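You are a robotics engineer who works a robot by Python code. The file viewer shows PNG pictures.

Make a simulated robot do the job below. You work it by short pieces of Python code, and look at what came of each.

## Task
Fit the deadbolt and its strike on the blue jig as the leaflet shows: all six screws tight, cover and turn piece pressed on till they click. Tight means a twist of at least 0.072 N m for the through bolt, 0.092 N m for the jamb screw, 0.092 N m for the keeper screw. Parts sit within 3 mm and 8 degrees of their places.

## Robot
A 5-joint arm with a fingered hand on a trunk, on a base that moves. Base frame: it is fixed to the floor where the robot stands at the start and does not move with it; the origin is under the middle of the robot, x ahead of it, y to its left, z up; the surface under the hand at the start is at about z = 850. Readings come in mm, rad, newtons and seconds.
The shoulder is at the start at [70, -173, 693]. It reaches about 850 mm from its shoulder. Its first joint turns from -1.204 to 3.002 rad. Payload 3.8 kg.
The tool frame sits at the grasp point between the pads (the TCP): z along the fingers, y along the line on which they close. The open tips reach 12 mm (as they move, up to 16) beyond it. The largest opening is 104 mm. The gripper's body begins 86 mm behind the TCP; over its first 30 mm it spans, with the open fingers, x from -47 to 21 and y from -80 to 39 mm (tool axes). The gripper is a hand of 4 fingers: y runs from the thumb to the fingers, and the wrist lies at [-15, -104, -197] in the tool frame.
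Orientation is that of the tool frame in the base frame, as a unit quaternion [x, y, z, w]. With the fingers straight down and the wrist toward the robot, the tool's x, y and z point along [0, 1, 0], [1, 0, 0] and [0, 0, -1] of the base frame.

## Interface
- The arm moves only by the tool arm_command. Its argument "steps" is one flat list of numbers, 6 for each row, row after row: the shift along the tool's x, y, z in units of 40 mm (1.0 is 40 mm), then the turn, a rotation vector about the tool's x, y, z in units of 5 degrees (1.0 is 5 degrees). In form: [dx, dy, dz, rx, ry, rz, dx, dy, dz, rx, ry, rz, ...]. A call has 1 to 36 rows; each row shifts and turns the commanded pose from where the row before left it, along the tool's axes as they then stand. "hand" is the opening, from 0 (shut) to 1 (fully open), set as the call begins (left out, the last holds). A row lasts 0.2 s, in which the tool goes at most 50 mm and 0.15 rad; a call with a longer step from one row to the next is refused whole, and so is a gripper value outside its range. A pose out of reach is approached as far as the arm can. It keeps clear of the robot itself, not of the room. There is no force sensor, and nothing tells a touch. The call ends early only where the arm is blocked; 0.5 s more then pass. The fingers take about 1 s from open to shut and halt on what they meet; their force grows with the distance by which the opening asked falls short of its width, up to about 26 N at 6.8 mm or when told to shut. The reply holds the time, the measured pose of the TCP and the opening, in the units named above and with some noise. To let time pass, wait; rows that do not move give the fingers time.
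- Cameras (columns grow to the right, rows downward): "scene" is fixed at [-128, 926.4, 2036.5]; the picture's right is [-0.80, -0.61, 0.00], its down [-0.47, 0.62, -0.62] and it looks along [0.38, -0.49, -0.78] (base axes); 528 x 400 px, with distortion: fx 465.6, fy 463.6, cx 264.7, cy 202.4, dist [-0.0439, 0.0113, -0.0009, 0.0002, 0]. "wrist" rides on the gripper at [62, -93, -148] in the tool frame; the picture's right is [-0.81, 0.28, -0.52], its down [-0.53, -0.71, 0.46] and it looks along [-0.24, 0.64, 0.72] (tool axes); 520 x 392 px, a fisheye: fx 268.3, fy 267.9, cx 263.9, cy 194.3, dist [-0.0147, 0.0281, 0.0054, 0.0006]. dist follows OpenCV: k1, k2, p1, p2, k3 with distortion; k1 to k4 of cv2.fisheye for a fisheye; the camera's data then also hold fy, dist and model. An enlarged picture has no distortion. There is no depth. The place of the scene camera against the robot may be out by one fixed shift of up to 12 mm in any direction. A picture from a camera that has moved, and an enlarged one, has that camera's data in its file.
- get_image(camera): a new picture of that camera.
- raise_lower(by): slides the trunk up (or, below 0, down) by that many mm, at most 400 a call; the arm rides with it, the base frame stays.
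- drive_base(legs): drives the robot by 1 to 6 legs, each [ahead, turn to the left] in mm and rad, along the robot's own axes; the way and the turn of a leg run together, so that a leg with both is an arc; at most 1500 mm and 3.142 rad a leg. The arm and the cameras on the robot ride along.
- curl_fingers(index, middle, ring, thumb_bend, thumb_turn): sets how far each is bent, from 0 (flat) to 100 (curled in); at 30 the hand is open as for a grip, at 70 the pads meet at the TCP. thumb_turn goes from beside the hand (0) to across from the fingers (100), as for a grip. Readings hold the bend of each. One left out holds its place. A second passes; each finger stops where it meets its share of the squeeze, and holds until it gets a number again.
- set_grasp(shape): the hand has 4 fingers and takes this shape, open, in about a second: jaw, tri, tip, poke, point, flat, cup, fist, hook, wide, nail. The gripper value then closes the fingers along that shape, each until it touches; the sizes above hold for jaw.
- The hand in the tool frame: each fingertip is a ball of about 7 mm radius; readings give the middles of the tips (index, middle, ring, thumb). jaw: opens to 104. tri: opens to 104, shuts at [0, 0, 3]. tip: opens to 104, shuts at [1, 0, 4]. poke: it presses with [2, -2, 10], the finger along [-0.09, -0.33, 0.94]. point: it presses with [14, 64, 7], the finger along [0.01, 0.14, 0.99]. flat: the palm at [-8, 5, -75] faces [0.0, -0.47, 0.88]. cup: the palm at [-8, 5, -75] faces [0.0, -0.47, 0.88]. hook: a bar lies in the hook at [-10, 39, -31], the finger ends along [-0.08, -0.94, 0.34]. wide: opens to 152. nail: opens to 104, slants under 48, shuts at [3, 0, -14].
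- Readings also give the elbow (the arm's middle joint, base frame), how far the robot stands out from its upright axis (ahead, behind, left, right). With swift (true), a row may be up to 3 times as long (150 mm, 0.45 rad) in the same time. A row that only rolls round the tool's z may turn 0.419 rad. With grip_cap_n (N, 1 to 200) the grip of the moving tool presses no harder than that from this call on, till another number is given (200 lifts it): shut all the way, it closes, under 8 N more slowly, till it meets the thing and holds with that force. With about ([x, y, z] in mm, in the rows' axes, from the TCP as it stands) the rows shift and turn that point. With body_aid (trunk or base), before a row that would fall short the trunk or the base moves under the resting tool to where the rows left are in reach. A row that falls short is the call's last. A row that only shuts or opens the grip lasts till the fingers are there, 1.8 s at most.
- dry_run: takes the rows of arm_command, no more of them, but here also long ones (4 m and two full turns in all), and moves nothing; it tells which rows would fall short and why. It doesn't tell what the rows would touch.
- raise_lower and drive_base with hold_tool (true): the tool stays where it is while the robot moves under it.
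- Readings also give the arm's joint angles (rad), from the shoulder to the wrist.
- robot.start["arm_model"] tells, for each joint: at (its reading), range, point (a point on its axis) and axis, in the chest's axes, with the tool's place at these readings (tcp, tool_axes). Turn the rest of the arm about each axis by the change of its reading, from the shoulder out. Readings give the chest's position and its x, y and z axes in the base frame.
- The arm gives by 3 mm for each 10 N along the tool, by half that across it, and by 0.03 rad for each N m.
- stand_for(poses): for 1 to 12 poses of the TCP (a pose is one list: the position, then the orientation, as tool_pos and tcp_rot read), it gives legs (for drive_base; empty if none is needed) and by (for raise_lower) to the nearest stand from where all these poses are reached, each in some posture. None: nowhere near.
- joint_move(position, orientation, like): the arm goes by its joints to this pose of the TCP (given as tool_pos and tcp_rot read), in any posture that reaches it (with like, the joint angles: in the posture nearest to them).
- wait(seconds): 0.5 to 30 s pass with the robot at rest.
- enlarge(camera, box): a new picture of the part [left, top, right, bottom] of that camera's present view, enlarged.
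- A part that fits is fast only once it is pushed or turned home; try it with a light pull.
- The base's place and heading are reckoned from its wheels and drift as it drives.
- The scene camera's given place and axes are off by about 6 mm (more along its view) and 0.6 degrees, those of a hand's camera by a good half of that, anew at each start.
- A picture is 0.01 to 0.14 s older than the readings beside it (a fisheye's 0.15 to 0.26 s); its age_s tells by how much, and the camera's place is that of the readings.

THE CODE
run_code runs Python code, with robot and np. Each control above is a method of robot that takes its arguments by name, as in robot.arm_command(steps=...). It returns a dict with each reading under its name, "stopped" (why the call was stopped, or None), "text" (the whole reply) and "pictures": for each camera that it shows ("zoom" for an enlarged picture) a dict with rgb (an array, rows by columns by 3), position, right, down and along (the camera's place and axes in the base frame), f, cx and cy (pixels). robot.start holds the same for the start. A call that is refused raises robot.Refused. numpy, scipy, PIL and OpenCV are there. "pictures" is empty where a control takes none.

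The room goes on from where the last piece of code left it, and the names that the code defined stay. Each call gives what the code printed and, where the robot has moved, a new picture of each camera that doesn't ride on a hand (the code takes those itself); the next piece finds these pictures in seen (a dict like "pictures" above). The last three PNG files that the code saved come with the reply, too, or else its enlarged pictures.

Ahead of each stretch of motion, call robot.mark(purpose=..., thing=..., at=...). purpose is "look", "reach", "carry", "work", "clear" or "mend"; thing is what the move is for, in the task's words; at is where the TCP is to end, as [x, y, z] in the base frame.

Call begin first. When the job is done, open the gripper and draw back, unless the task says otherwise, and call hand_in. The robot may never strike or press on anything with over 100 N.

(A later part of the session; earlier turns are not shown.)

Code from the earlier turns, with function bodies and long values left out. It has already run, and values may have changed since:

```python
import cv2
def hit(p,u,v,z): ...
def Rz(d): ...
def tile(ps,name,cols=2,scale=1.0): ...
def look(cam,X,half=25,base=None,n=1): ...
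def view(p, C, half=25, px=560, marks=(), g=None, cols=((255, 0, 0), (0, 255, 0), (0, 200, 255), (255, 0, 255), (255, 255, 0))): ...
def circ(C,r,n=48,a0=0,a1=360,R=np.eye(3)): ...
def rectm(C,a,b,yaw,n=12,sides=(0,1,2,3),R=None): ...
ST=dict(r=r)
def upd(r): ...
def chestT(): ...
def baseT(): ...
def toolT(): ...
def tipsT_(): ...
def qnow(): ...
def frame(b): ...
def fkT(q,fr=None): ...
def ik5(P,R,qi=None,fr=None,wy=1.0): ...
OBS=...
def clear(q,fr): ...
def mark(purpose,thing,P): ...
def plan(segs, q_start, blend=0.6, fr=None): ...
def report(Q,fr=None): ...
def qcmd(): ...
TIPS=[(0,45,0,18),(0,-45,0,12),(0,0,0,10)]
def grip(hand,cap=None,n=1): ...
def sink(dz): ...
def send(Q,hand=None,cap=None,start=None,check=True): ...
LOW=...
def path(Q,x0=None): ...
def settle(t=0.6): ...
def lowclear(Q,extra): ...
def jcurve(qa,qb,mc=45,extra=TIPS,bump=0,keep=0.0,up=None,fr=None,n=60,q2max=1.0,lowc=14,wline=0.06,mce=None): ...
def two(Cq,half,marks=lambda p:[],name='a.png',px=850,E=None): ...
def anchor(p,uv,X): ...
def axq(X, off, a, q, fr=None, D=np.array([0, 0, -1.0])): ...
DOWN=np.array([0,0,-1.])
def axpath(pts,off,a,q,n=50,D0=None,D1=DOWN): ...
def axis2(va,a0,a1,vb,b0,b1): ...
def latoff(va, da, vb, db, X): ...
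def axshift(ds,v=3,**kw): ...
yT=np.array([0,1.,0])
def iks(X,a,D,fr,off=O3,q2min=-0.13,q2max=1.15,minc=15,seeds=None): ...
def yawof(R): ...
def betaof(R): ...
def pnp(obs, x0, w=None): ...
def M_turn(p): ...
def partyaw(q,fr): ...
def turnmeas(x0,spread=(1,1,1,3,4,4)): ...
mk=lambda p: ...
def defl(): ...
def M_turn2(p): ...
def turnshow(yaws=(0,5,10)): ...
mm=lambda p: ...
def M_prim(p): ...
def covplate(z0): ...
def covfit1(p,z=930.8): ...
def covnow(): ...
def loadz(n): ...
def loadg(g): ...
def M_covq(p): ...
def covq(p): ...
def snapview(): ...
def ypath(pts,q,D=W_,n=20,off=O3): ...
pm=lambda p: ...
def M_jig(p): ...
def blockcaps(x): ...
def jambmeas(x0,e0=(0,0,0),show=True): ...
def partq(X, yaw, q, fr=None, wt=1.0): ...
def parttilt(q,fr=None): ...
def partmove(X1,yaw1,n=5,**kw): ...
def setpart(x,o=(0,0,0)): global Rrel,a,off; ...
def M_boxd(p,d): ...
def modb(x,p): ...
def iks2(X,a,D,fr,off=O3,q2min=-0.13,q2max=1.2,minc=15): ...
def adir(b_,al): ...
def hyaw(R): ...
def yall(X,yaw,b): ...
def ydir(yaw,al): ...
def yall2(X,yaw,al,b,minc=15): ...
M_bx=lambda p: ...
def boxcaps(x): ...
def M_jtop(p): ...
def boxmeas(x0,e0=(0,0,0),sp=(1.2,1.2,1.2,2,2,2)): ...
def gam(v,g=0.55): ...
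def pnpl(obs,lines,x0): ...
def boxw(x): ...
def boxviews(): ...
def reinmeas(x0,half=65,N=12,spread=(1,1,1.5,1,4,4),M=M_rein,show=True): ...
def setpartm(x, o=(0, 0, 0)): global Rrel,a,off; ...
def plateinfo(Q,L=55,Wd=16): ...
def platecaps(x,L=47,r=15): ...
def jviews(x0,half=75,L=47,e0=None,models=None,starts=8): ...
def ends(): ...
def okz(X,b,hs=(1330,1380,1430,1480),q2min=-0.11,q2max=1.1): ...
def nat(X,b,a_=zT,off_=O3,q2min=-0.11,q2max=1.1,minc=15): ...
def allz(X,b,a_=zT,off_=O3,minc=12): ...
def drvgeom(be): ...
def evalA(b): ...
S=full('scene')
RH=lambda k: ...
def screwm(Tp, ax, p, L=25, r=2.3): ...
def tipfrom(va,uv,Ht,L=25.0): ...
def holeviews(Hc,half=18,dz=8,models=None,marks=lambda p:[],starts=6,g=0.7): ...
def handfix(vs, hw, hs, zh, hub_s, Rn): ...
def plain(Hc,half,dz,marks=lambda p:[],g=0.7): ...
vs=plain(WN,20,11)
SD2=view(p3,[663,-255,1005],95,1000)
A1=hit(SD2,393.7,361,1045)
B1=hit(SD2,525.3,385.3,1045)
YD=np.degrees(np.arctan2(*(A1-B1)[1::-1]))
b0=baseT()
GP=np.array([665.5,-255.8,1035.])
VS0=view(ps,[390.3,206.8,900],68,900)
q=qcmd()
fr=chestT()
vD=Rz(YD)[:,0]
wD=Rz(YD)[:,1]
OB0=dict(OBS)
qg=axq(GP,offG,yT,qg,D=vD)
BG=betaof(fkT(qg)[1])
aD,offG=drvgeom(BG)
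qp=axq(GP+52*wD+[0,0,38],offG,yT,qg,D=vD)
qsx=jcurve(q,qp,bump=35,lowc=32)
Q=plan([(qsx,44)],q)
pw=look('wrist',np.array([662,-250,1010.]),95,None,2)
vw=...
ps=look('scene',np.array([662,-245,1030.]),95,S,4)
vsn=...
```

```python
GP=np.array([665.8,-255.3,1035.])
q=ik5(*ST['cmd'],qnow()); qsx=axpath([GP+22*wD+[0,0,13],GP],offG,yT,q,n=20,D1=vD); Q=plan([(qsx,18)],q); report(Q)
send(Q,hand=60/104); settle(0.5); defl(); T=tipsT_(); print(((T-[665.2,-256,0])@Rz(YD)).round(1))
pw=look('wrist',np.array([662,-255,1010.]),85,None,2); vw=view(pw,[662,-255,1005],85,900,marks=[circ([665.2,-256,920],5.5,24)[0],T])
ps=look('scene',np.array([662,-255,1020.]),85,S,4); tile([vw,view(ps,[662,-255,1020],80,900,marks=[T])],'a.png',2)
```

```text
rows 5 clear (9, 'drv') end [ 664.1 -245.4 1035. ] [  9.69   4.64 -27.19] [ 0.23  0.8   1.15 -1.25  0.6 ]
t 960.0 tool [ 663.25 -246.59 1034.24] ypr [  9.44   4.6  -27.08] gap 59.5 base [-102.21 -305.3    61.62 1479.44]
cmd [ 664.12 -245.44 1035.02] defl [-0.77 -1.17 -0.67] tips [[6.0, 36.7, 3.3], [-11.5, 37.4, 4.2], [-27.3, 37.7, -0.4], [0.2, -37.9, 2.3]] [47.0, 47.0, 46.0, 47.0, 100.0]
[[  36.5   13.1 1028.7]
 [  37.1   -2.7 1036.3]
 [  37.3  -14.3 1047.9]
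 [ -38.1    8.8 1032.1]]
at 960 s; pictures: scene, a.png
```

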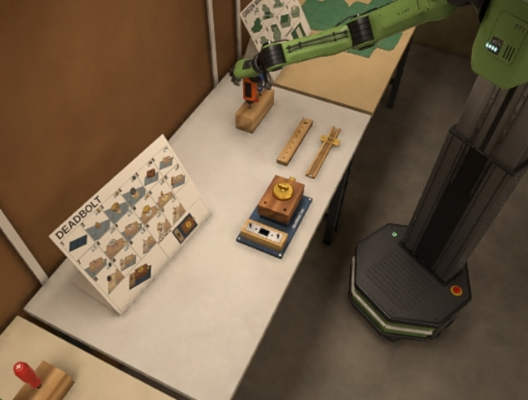

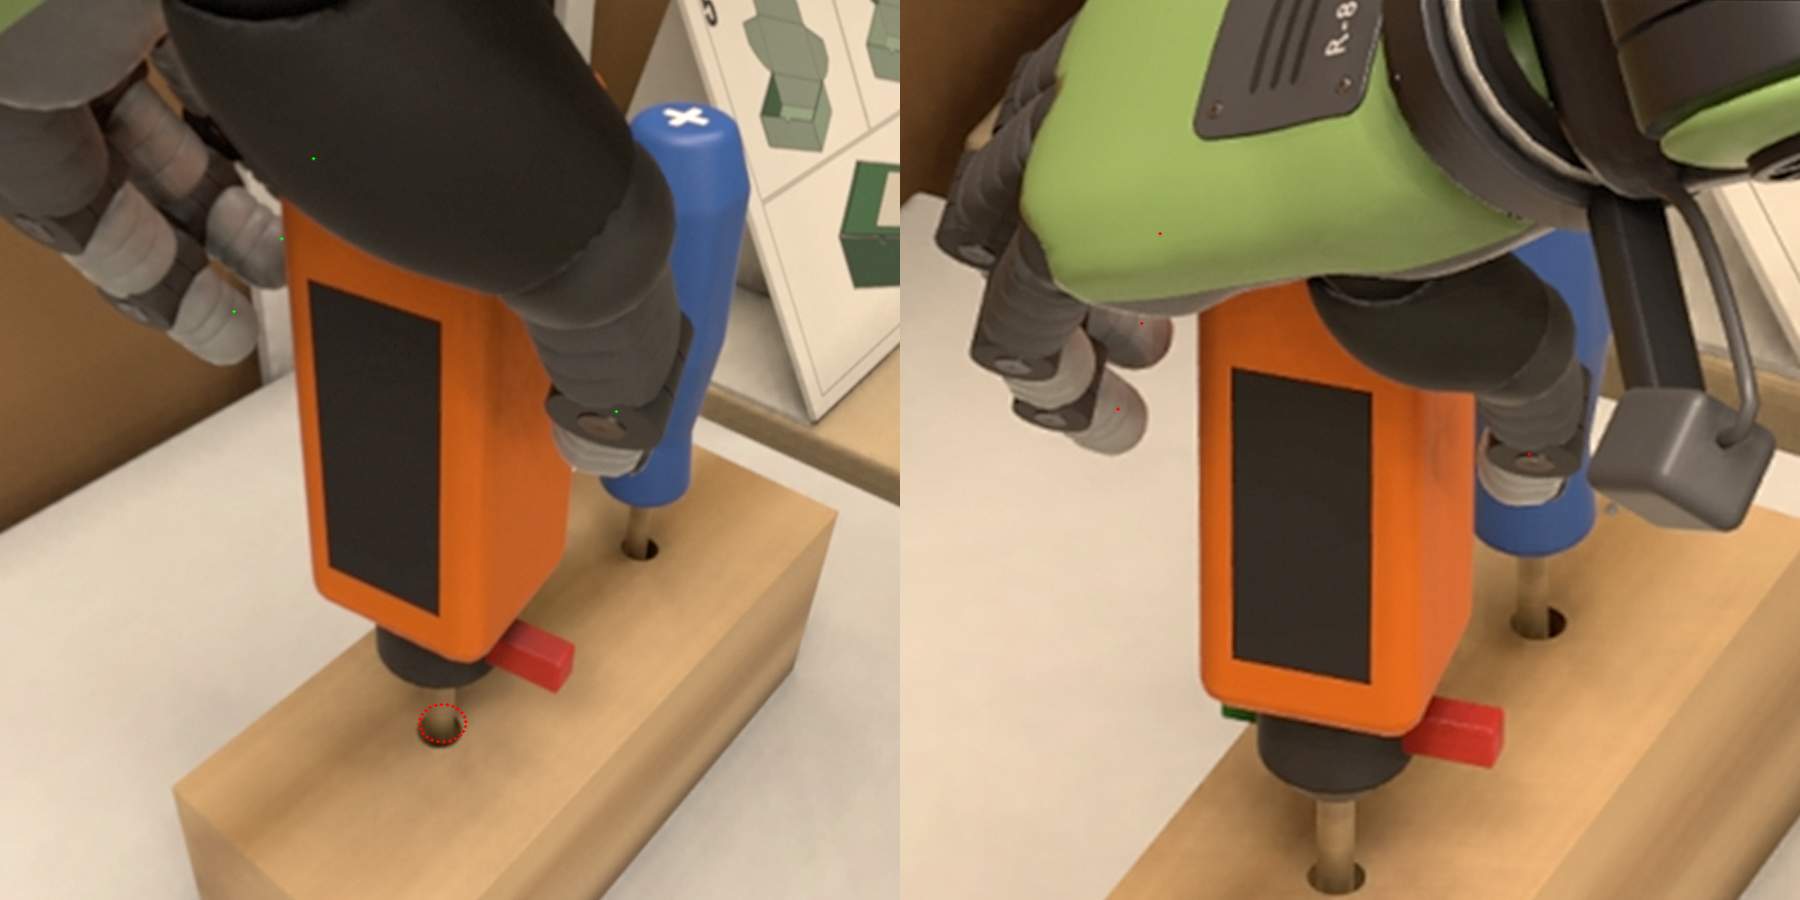

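```python
grip(0,cap=200); settle(0.6); print(ST['r']['finger_gap'],ST['r']['fingertips'])
Pc,Rc_=ST['cmd']; DGRASP2=(Pc.copy(),Rc_.copy(),ik5(Pc,Rc_,qnow()))
a=Rc_.T@DOWN; off=(np.array([665.8,-255.3,920.])-Pc)@Rc_; print(a,off)
assert 34<ST['r']['finger_gap']<44
mark('carry','power driver',Pc+[0,0,75])
axshift([[0,0,5],[0,0,10],[0,0,62]],v=12); settle(0.5); print(ST['r']['finger_gap'],ST['r']['fingertips'])
pw=look('wrist',np.array([665,-255,975.]),70,None,2); vw=view(pw,[665,-255,975],65,900)
ps=look('scene',np.array([665,-255,975.]),70,S,4); vsn=view(ps,[665,-255,975],65,900); vs=[vw,vsn]; tile(vs,'a.png',2)
```

```text
t 962.2 tool [ 663.9  -244.89 1033.74] ypr [  9.6    4.4  -27.14] gap 33.4 base [-102.64 -304.91   61.62 1479.44]
[[6.5, 24.8, 3.5], [-12.3, 24.4, 4.2], [-27.3, 22.7, 1.3], [1.1, -27.3, 2.6]] [57.0, 57.0, 58.0, 55.0, 100.0]
33.3 [[6.5, 24.8, 3.5], [-12.3, 24.4, 4.2], [-27.3, 22.7, 1.3], [1.1, -27.3, 2.6]]
[0.481 0.    0.876] [ 46.605   0.    105.624]
Traceback (most recent call last):
  File "code587", line 4, in <module>
    assert 34<ST['r']['finger_gap']<44
           ^^^^^^^^^^^^^^^^^^^^^^^^^^^
AssertionError
at 963 s; pictures: scene
```

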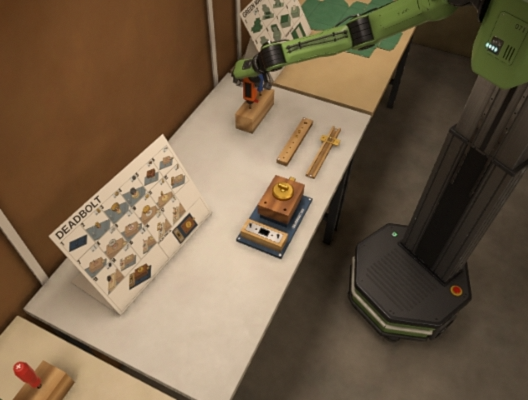

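```python
pw=look('wrist',np.array([662,-255,1010.]),85,None,2); vw=view(pw,[662,-255,1005],85,900)
ps=look('scene',np.array([662,-255,1020.]),85,S,4); tile([vw,view(ps,[662,-255,1020],80,900)],'a.png',2)
```

```text
at 963 s; pictures: a.png
```

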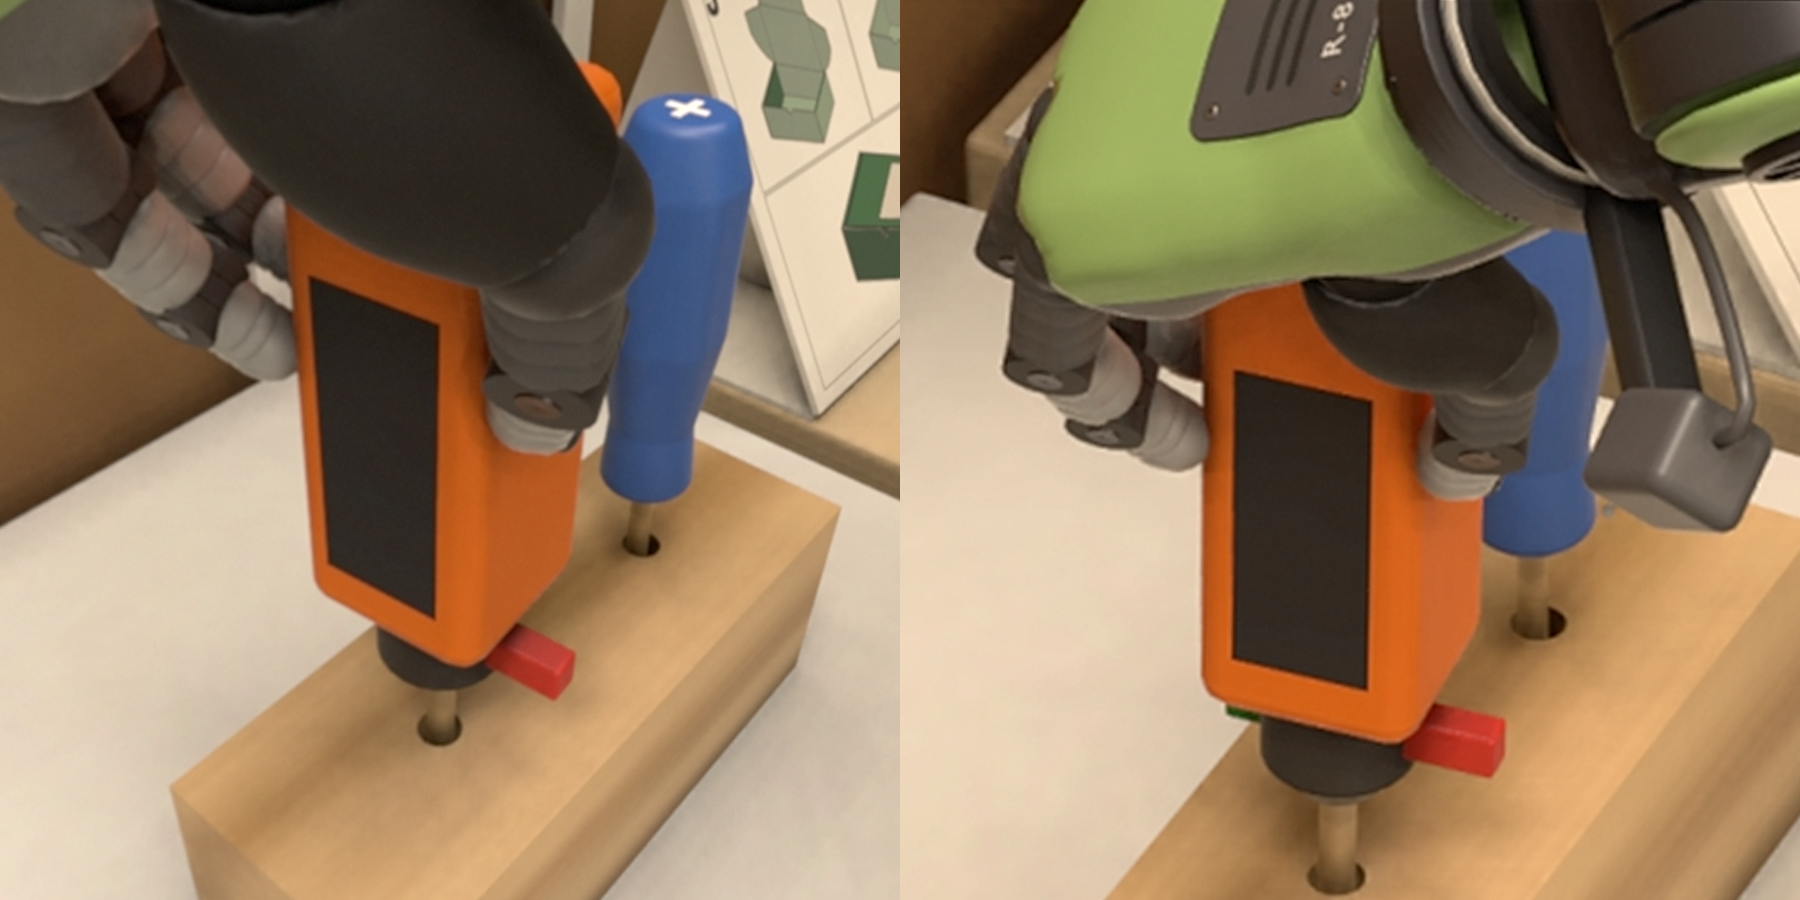

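```python
mark('carry','power driver',Pc+[0,0,77])
axshift([[0,0,5],[0,0,10],[0,0,62]],v=12); settle(0.5); print(ST['r']['finger_gap'],ST['r']['fingertips'])
pw=look('wrist',np.array([665,-255,965.]),60,None,3); vw=view(pw,[665,-255,965],52,950)
ps=look('scene',np.array([665,-255,965.]),60,S,6); vsn=view(ps,[665,-255,965],52,950); vs=[vw,vsn]; tile(vs,'a.png',2)
```

```text
t 965.4 tool [ 666.74 -246.47 1111.34] ypr [ -2.37  -1.23 -27.52] gap 32.3 base [-101.97 -305.14   61.62 1478.94]
32.3 [[6.6, 23.8, 4.1], [-11.1, 24.0, 3.8], [-27.3, 22.7, 1.3], [0.1, -27.1, 2.4]]
at 966 s; pictures: scene, a.png
```

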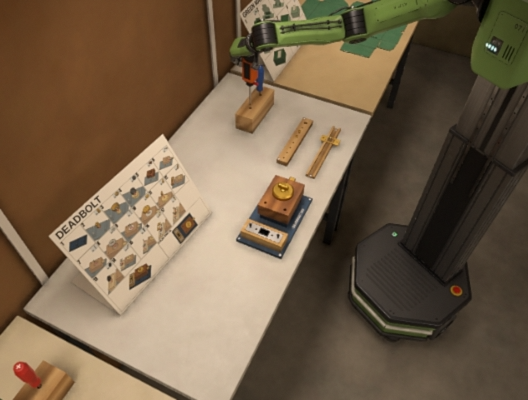

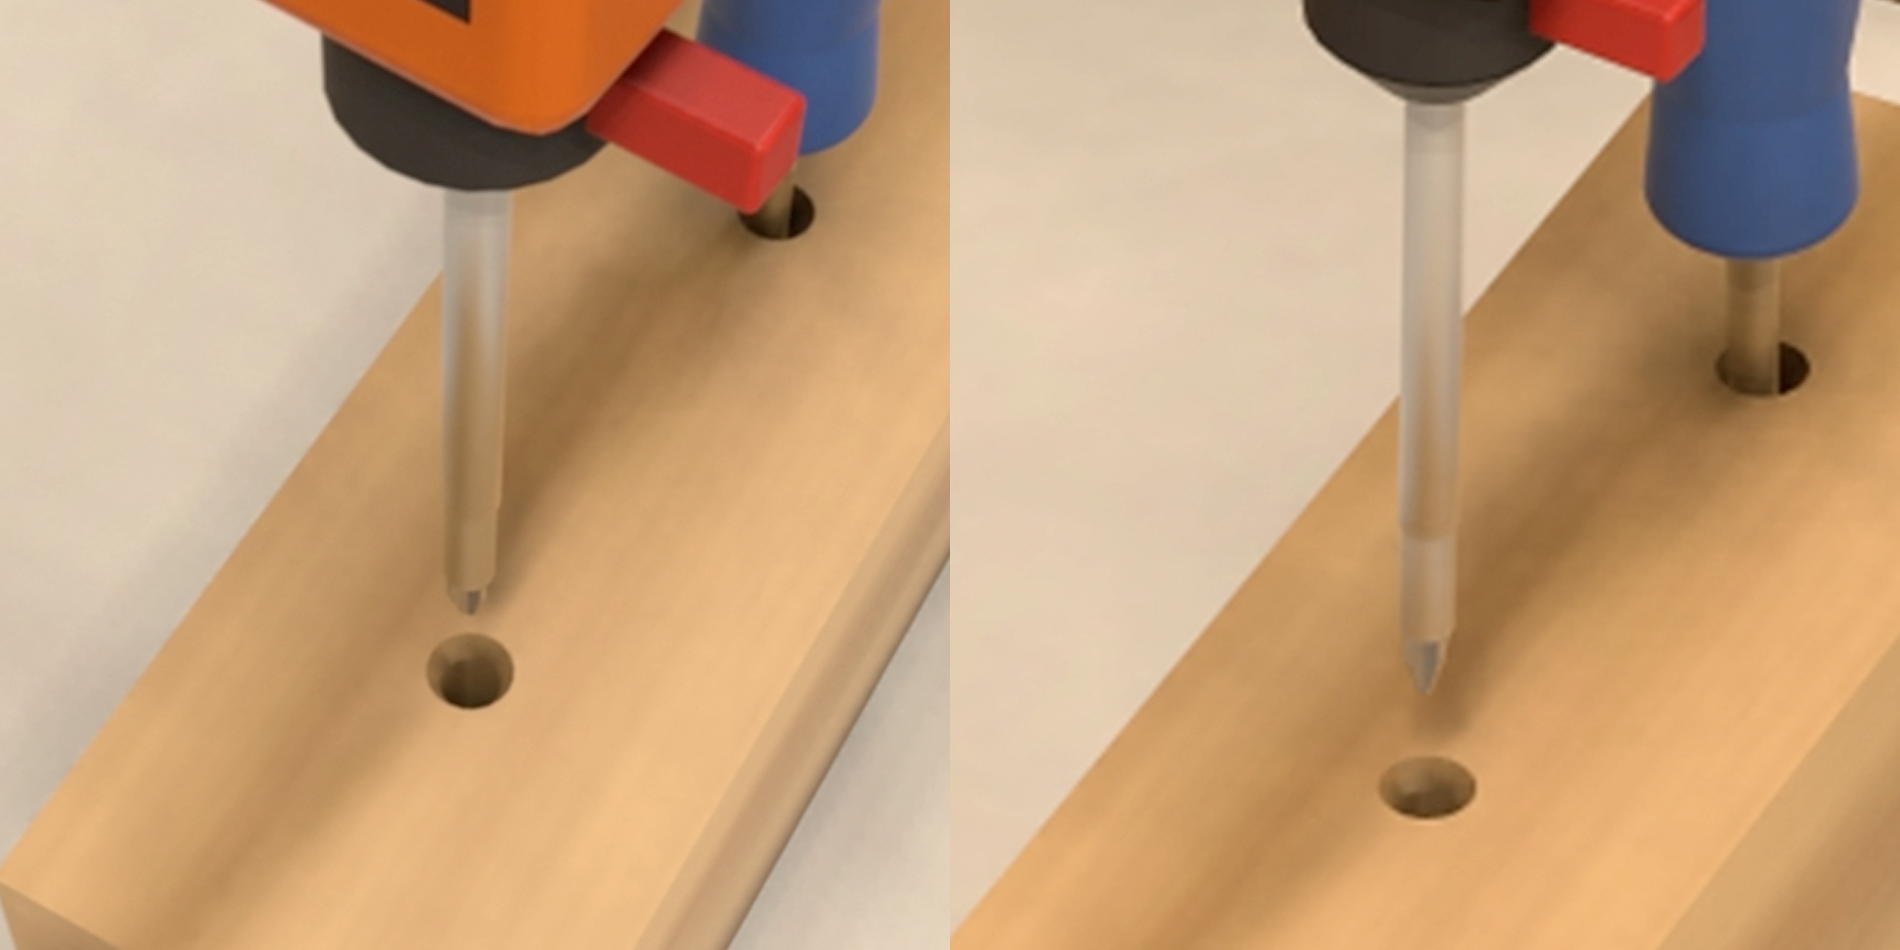

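```python
off=off+65*a; DTIP2=off.copy(); DAX2=a.copy(); print(off)
SF=np.array([435.2,206.85,908.3]); SN=np.array([345.1,206.9,908.3])
q=ik5(*ST['cmd'],qnow())
qsx=axpath([[635,-215,946],[555,-70,965],[490,110,965],[450,190,942],SF+[0.5,0,20]],off,a,q,n=70); qs2=axpath([SF+[0,0,11]],off,a,qsx[-1],n=6)
Q=plan([(qsx,38),(qs2,8)],q); report(Q); print(np.array([np.r_[fkT(x)[0]+fkT(x)[1]@off,x] for x in Q]).round(2))
mark('carry','power driver',fkT(Q[-1])[0])
send(Q); settle(0.6); print(ST['r']['finger_gap'],ST['r']['fingertips'])
ST['E']=(SF.copy(),np.zeros(6))
vs=two(SF+[0,0,25],52,px=950,marks=lambda p:[circ(SF,3.4,20)[0],circ(SN,3.4,20)[0]])
```

```text
[ 77.897   0.    162.596]
rows 19 clear (85, 'drv') end [ 425.2  206.9 1099.3] [89.45 27.58 -0.26] [ 0.62  0.06  1.26 -1.09 -0.67]
[[ 660.18 -248.15  934.71    0.35    0.84    1.26   -1.57    0.64]
 [ 646.2  -229.32  941.16    0.33    0.83    1.36   -1.6     0.61]
 [ 628.91 -205.5   948.13    0.3     0.81    1.47   -1.63    0.56]
 [ 612.91 -181.65  953.45    0.29    0.78    1.56   -1.63    0.5 ]
 [ 598.97 -158.76  957.15    0.28    0.75    1.63   -1.62    0.43]
 [ 586.01 -135.5   959.88    0.27    0.72    1.69   -1.6     0.35]
 [ 573.53 -111.05  962.02    0.28    0.68    1.73   -1.58    0.26]
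 [ 561.26  -84.64  963.79    0.3     0.63    1.75   -1.55    0.16]
 [ 549.09  -55.6   965.46    0.32    0.57    1.76   -1.52    0.06]
 [ 536.88  -23.37  967.      0.36    0.5     1.75   -1.48   -0.06]
 [ 524.61   11.59  968.06    0.4     0.43    1.72   -1.45   -0.17]
 [ 512.36   47.55  968.12    0.45    0.36    1.67   -1.41   -0.28]
 [ 499.86   83.44  966.68    0.5     0.29    1.61   -1.36   -0.38]
 [ 486.55  118.89  963.28    0.54    0.23    1.53   -1.31   -0.47]
 [ 471.58  153.06  956.61    0.59    0.16    1.44   -1.25   -0.55]
 [ 455.32  181.8   945.69    0.62    0.11    1.36   -1.19   -0.61]
 [ 442.09  199.6   934.38    0.63    0.08    1.3    -1.14   -0.65]
 [ 435.59  206.85  926.25    0.63    0.06    1.27   -1.11   -0.67]
 [ 435.2   206.85  919.3     0.62    0.06    1.26   -1.09   -0.67]]
t 970.1 tool [ 423.45  206.59 1098.64] ypr [89.54 27.54 -0.37] gap 31.9 base [-103.33 -304.77   61.62 1480.94]
31.3 [[5.8, 23.0, 3.8], [-11.1, 24.0, 3.8], [-27.4, 23.5, -0.7], [0.1, -27.1, 2.4]]
at 971 s; pictures: scene, a.png
```

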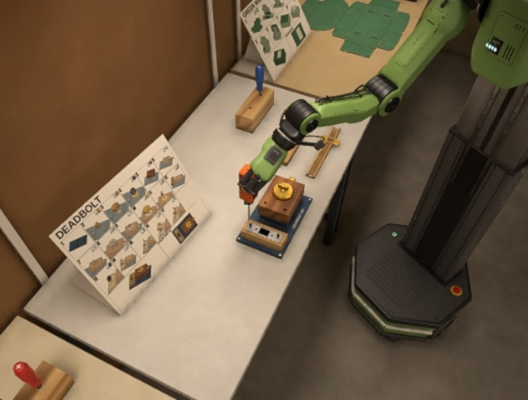

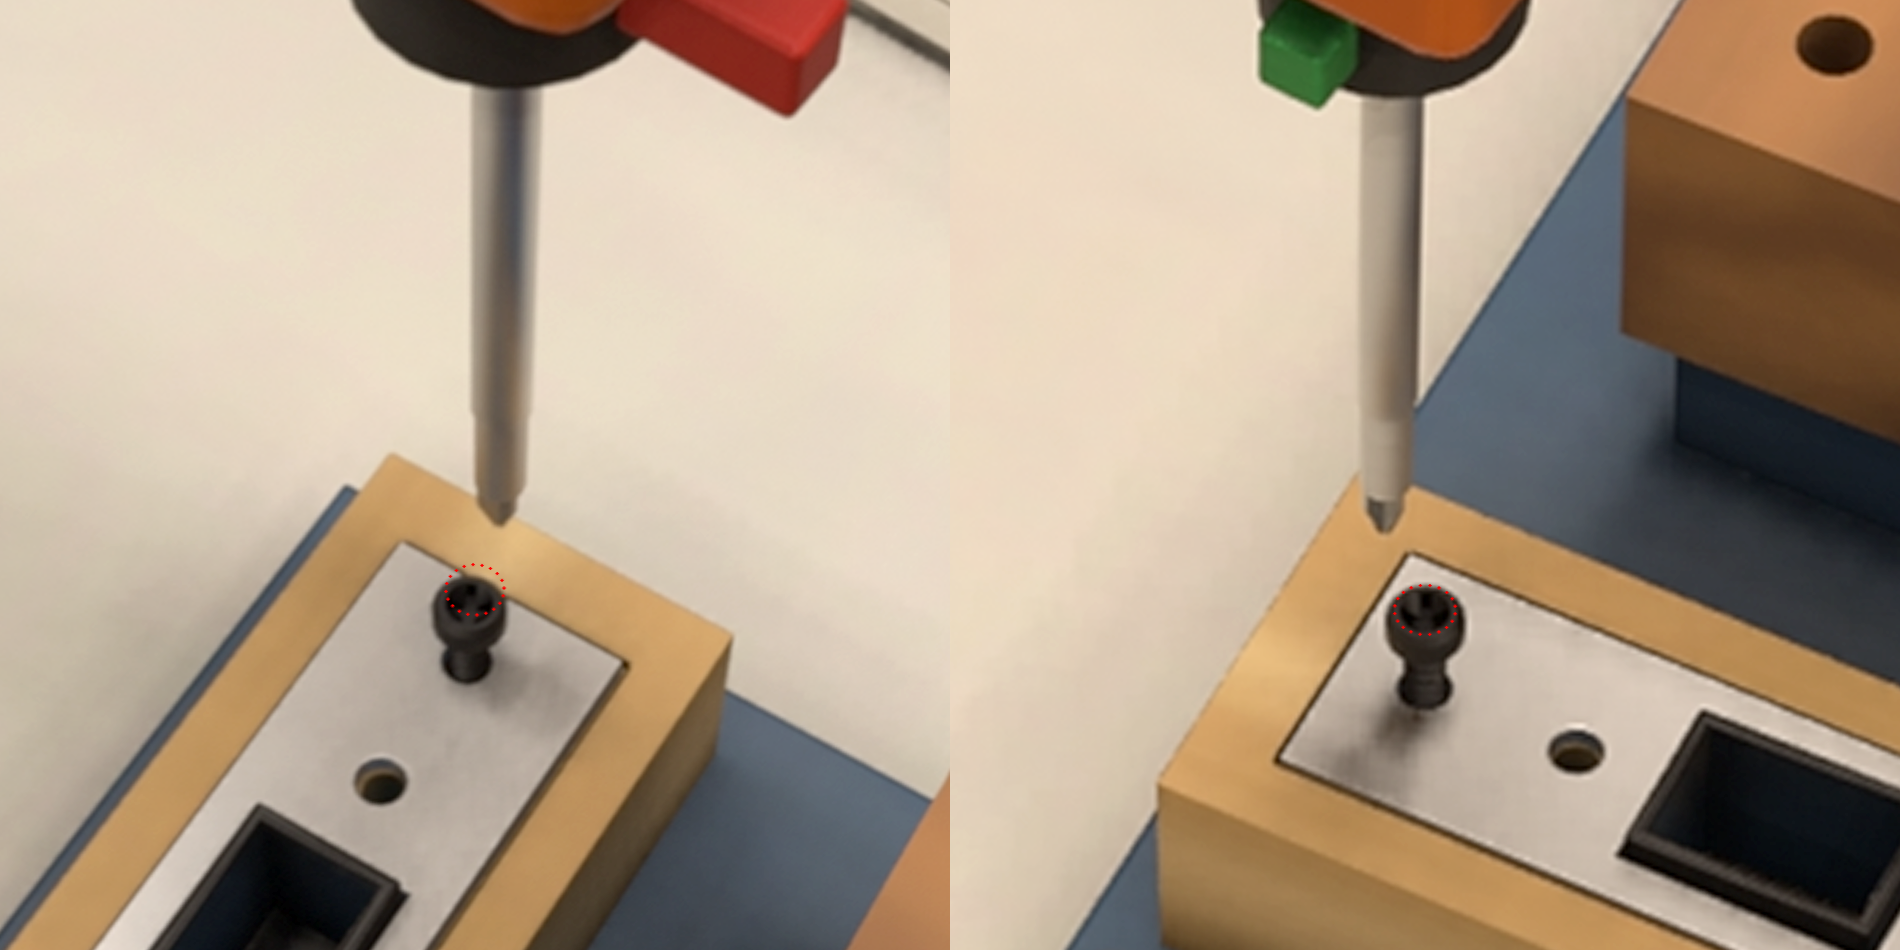

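```python
va,vb=vs; SF=hit(vb,475.5,608,908.3); print(SF); va=anchor(va,(469,599),SF)
Tp,ax=axis2(va,(499.5,524),(507,95),vb,(432.5,532),(442.5,105))
Pc,Rc_=ST['cmd']; print(ax@Rc_,(Tp-Pc)@Rc_,Tp-SF,a,off)
a=ax@Rc_; off=(Tp-Pc)@Rc_; q=ik5(Pc,Rc_,qnow())
qsx=axpath([SF+[0.3,0,5.5],SF+[0,0,2.0]],off,a,q,n=12); Q=plan([(qsx,7)],q); report(Q)
send(Q); settle(0.5)
vs=two(SF+[0,0,3],15,px=800)
```

```text
[435.187 206.634 908.3  ]
tip [440.81 205.95 918.06] [0.1 0.1] dir [ 0.014  0.01  -1.   ]
[0.47  0.01  0.883] [ 73.572  -0.85  166.387] [ 5.621 -0.687  9.759] [0.481 0.    0.876] [ 77.897   0.    162.596]
rows 2 clear (208, 'leaflet') end [ 422.   209.5 1091.7] [89.53 26.9  -0.81] [ 0.63  0.06  1.22 -1.07 -0.67]
t 971.8 tool [ 420.6   208.18 1090.74] ypr [89.63 26.86 -0.72] gap 31.3 base [-103.64 -304.81   61.62 1480.94]
at 972 s; pictures: scene, a.png
```

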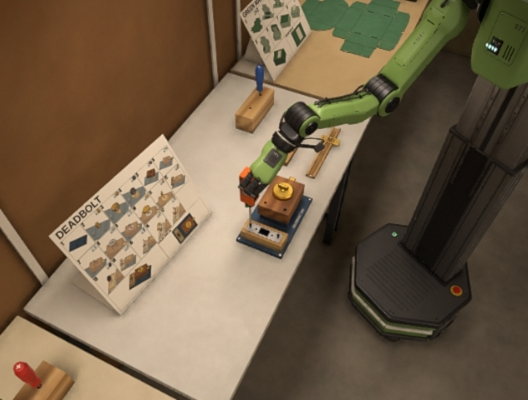

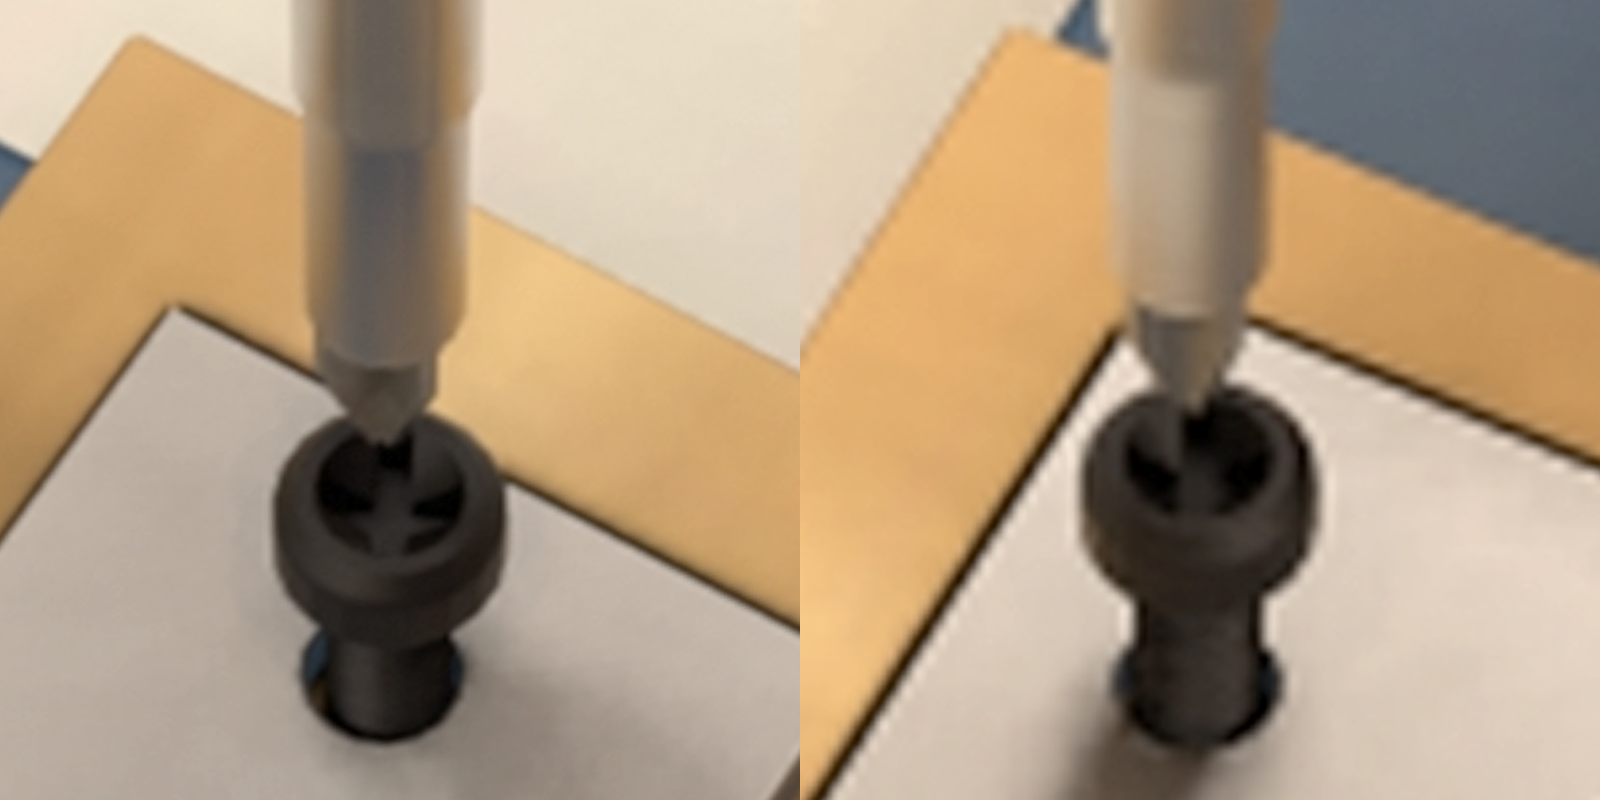

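```python
va,vb=vs; o=latoff(va,-10,vb,-11,SF); print(o)
Z0=ST['cmd'][0][2]; ZM0=toolT()[0][2]; mark('work','jamb screw',ST['cmd'][0]-[0,0,19])
axshift([[-o[0],-o[1],-1.0],[0,0,-8.6]],v=2)
def strip2(C,half,n,dt,name='a.png',px=460,marks=()):
    A=[];B=[]
    for i in range(n):
        settle(dt); z=toolT()[0][2]
        for cam,L_ in (('wrist',A),('scene',B)):
            p=look(cam,C,half*1.25,S if cam=='scene' else None,1); v=gam(view(p,C,half,px,marks=marks),0.7)
            cv2.putText(v['rgb'],f"{ST['r']['time_s']} dz{z-ZM0:.1f} df{z-ZM0-(ST['cmd'][0][2]-Z0):.1f}",(5,20),0,0.6,(255,0,0),2); L_.append(v)
    tile(A+B,name,n); print(ST['r']['fingertips']); return A,B
A,B=strip2(SF-[0,0,5],13,3,0.5,px=600)
```

```text
[0.181 0.551]
t 973.9 tool [ 420.06  207.47 1084.44] ypr [89.4  26.88 -0.67] gap 31.9 base [-104.19 -305.01   61.62 1481.04]
[[4.7, 22.5, 3.8], [-11.1, 23.0, 4.3], [-27.1, 23.1, 0.2], [0.1, -27.1, 2.4]]
at 975 s; pictures: scene, a.png
```

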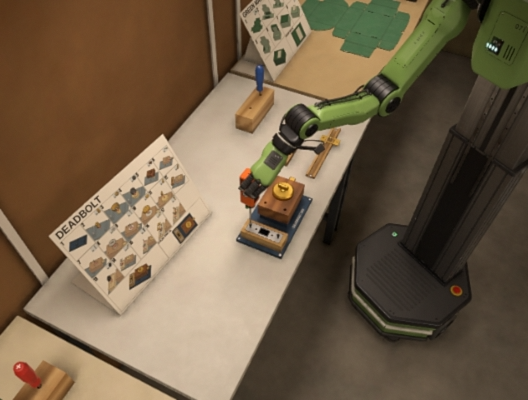

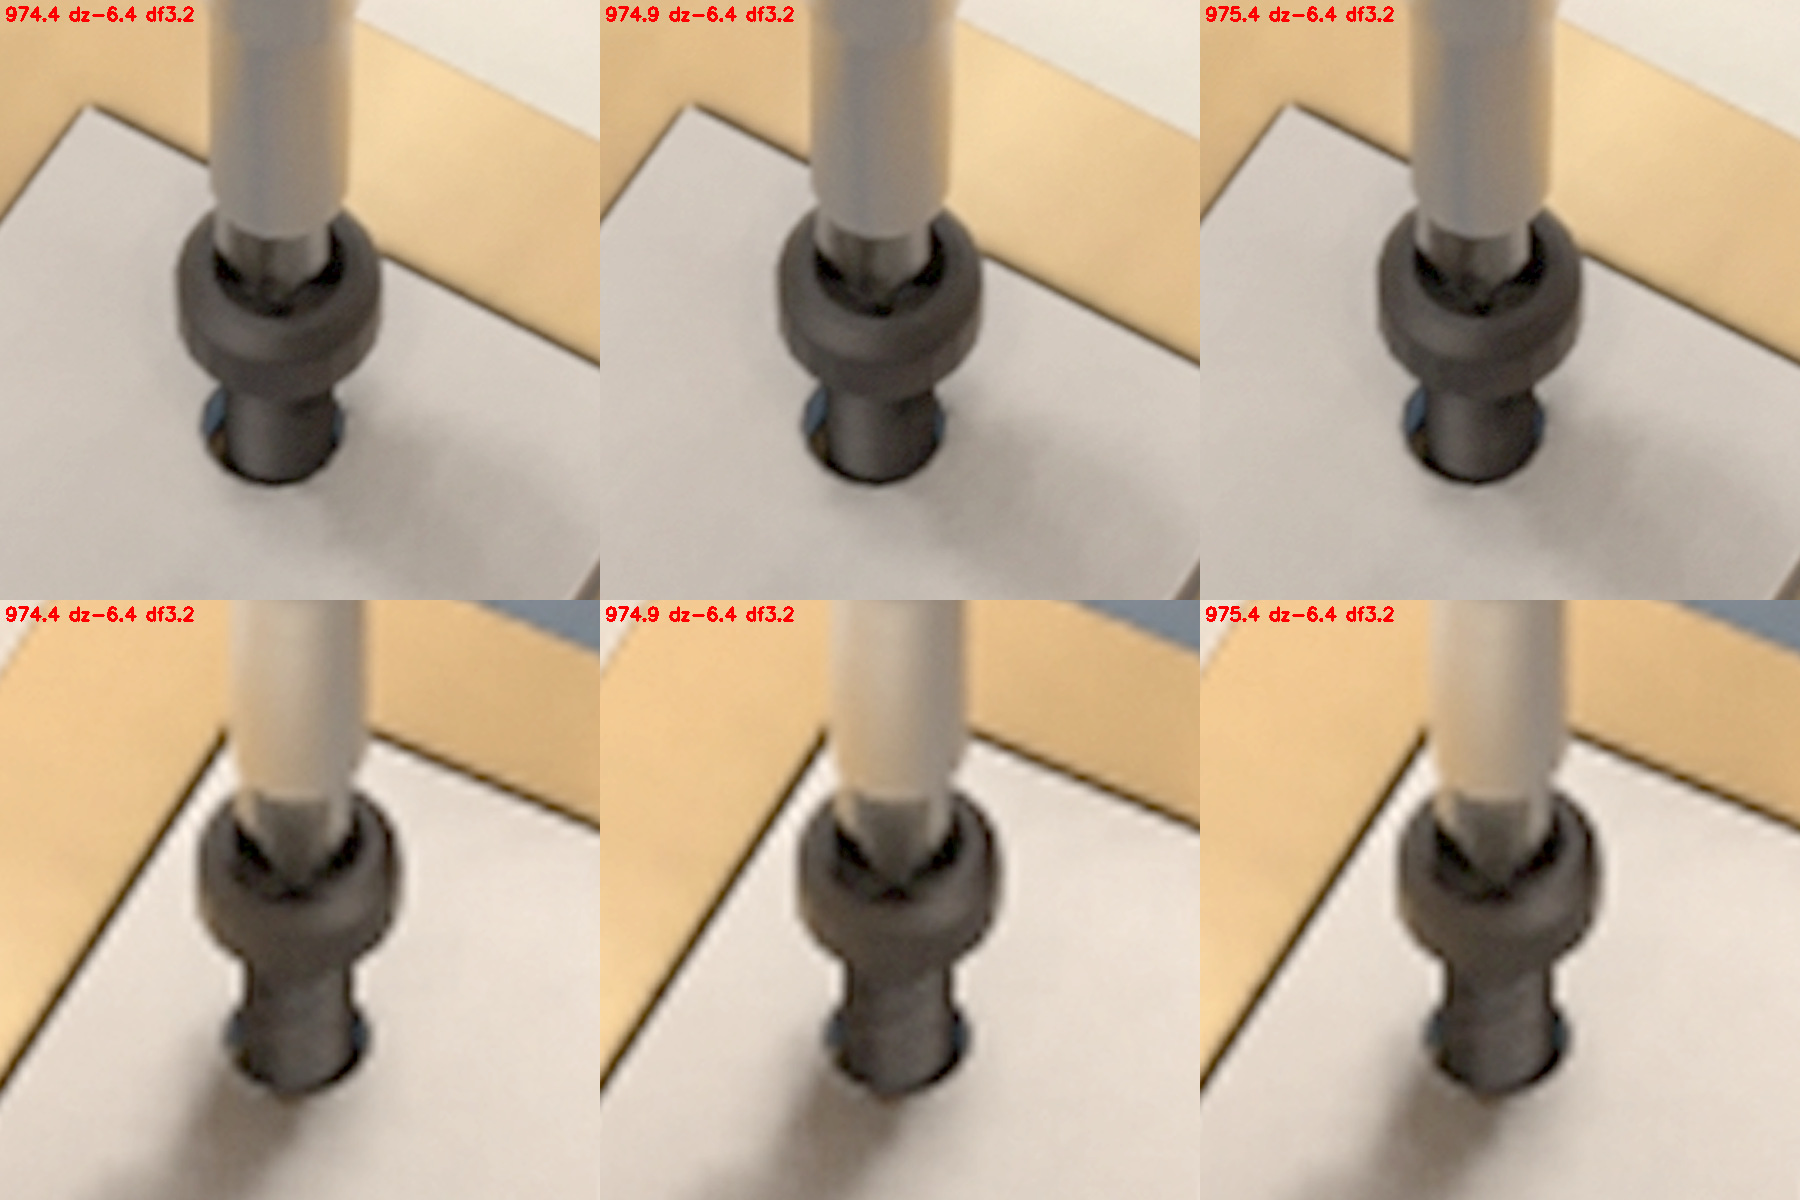

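```python
axshift([[0,0,-2.5]],v=1.3)
A,B=strip2(SF-[0,0,6],13,4,0.6,px=470)
```

```text
t 976.0 tool [ 419.68  207.14 1083.94] ypr [89.51 26.98 -0.54] gap 32.0 base [-104.68 -305.42   61.62 1481.04]
[[5.7, 22.5, 4.5], [-12.4, 23.9, 3.5], [-27.8, 22.8, 0.3], [0.1, -27.1, 2.4]]
at 983 s; pictures: scene, a.png
```

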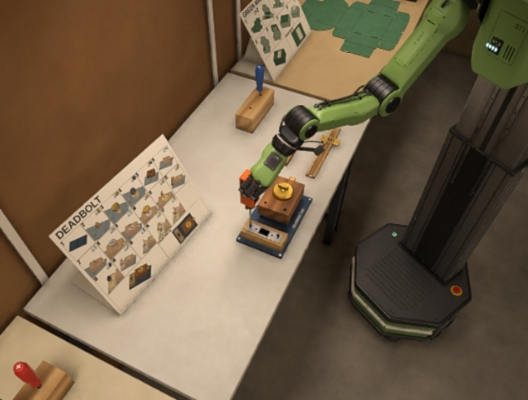

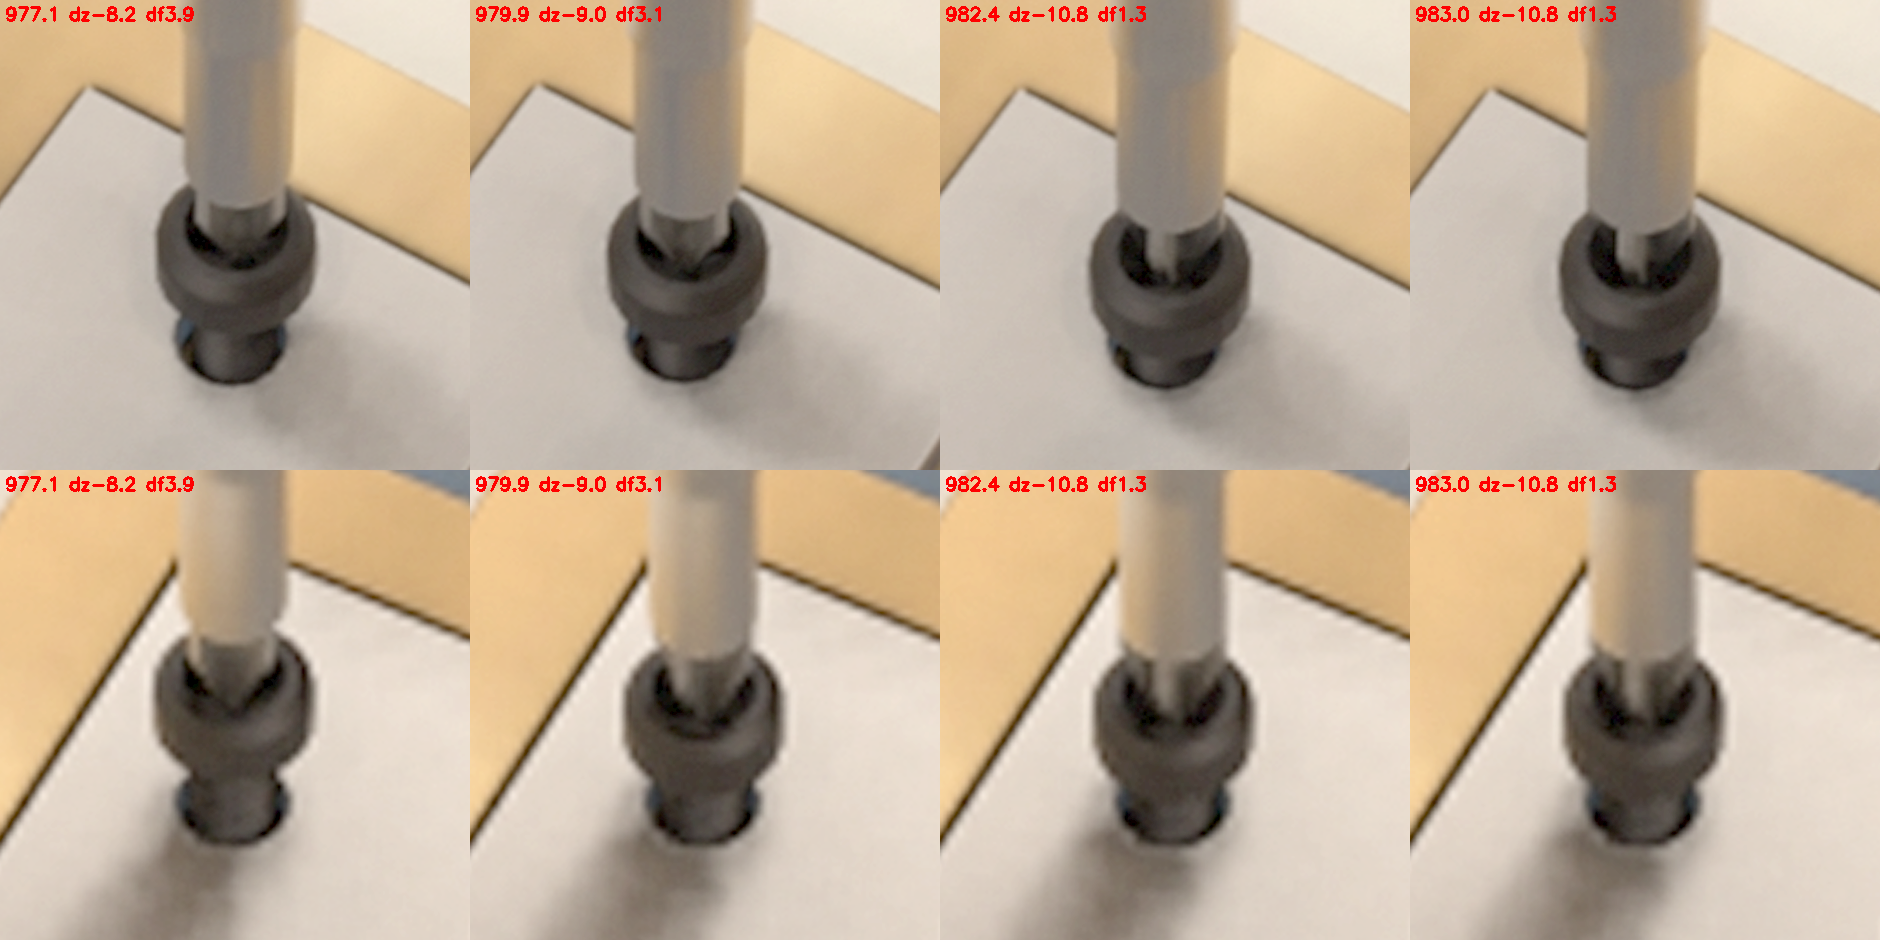

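```python
Pc,Rc_=ST['cmd']; q=ik5(Pc,Rc_,qnow()); X=Pc+Rc_@off; D=Rc_@a; Q=[]
for dz in np.r_[1.5,3.0,3.0+np.arange(1,35)*5.0/34]: q=axq(X-[0,0,dz],off,a,q,D=D); Q.append(q)
send(np.array(Q))
A,B=strip2(SF-[0,0,9],12,4,0.5,px=470)
```

```text
t 990.4 tool [ 419.84  208.43 1074.54] ypr [89.51 26.88 -0.53] gap 32.4 base [-104.32 -305.19   61.62 1480.94]
[[7.1, 22.7, 3.6], [-10.5, 24.7, 4.6], [-26.9, 23.1, 0.0], [-0.2, -27.4, 3.0]]
at 996 s; pictures: scene, a.png
```

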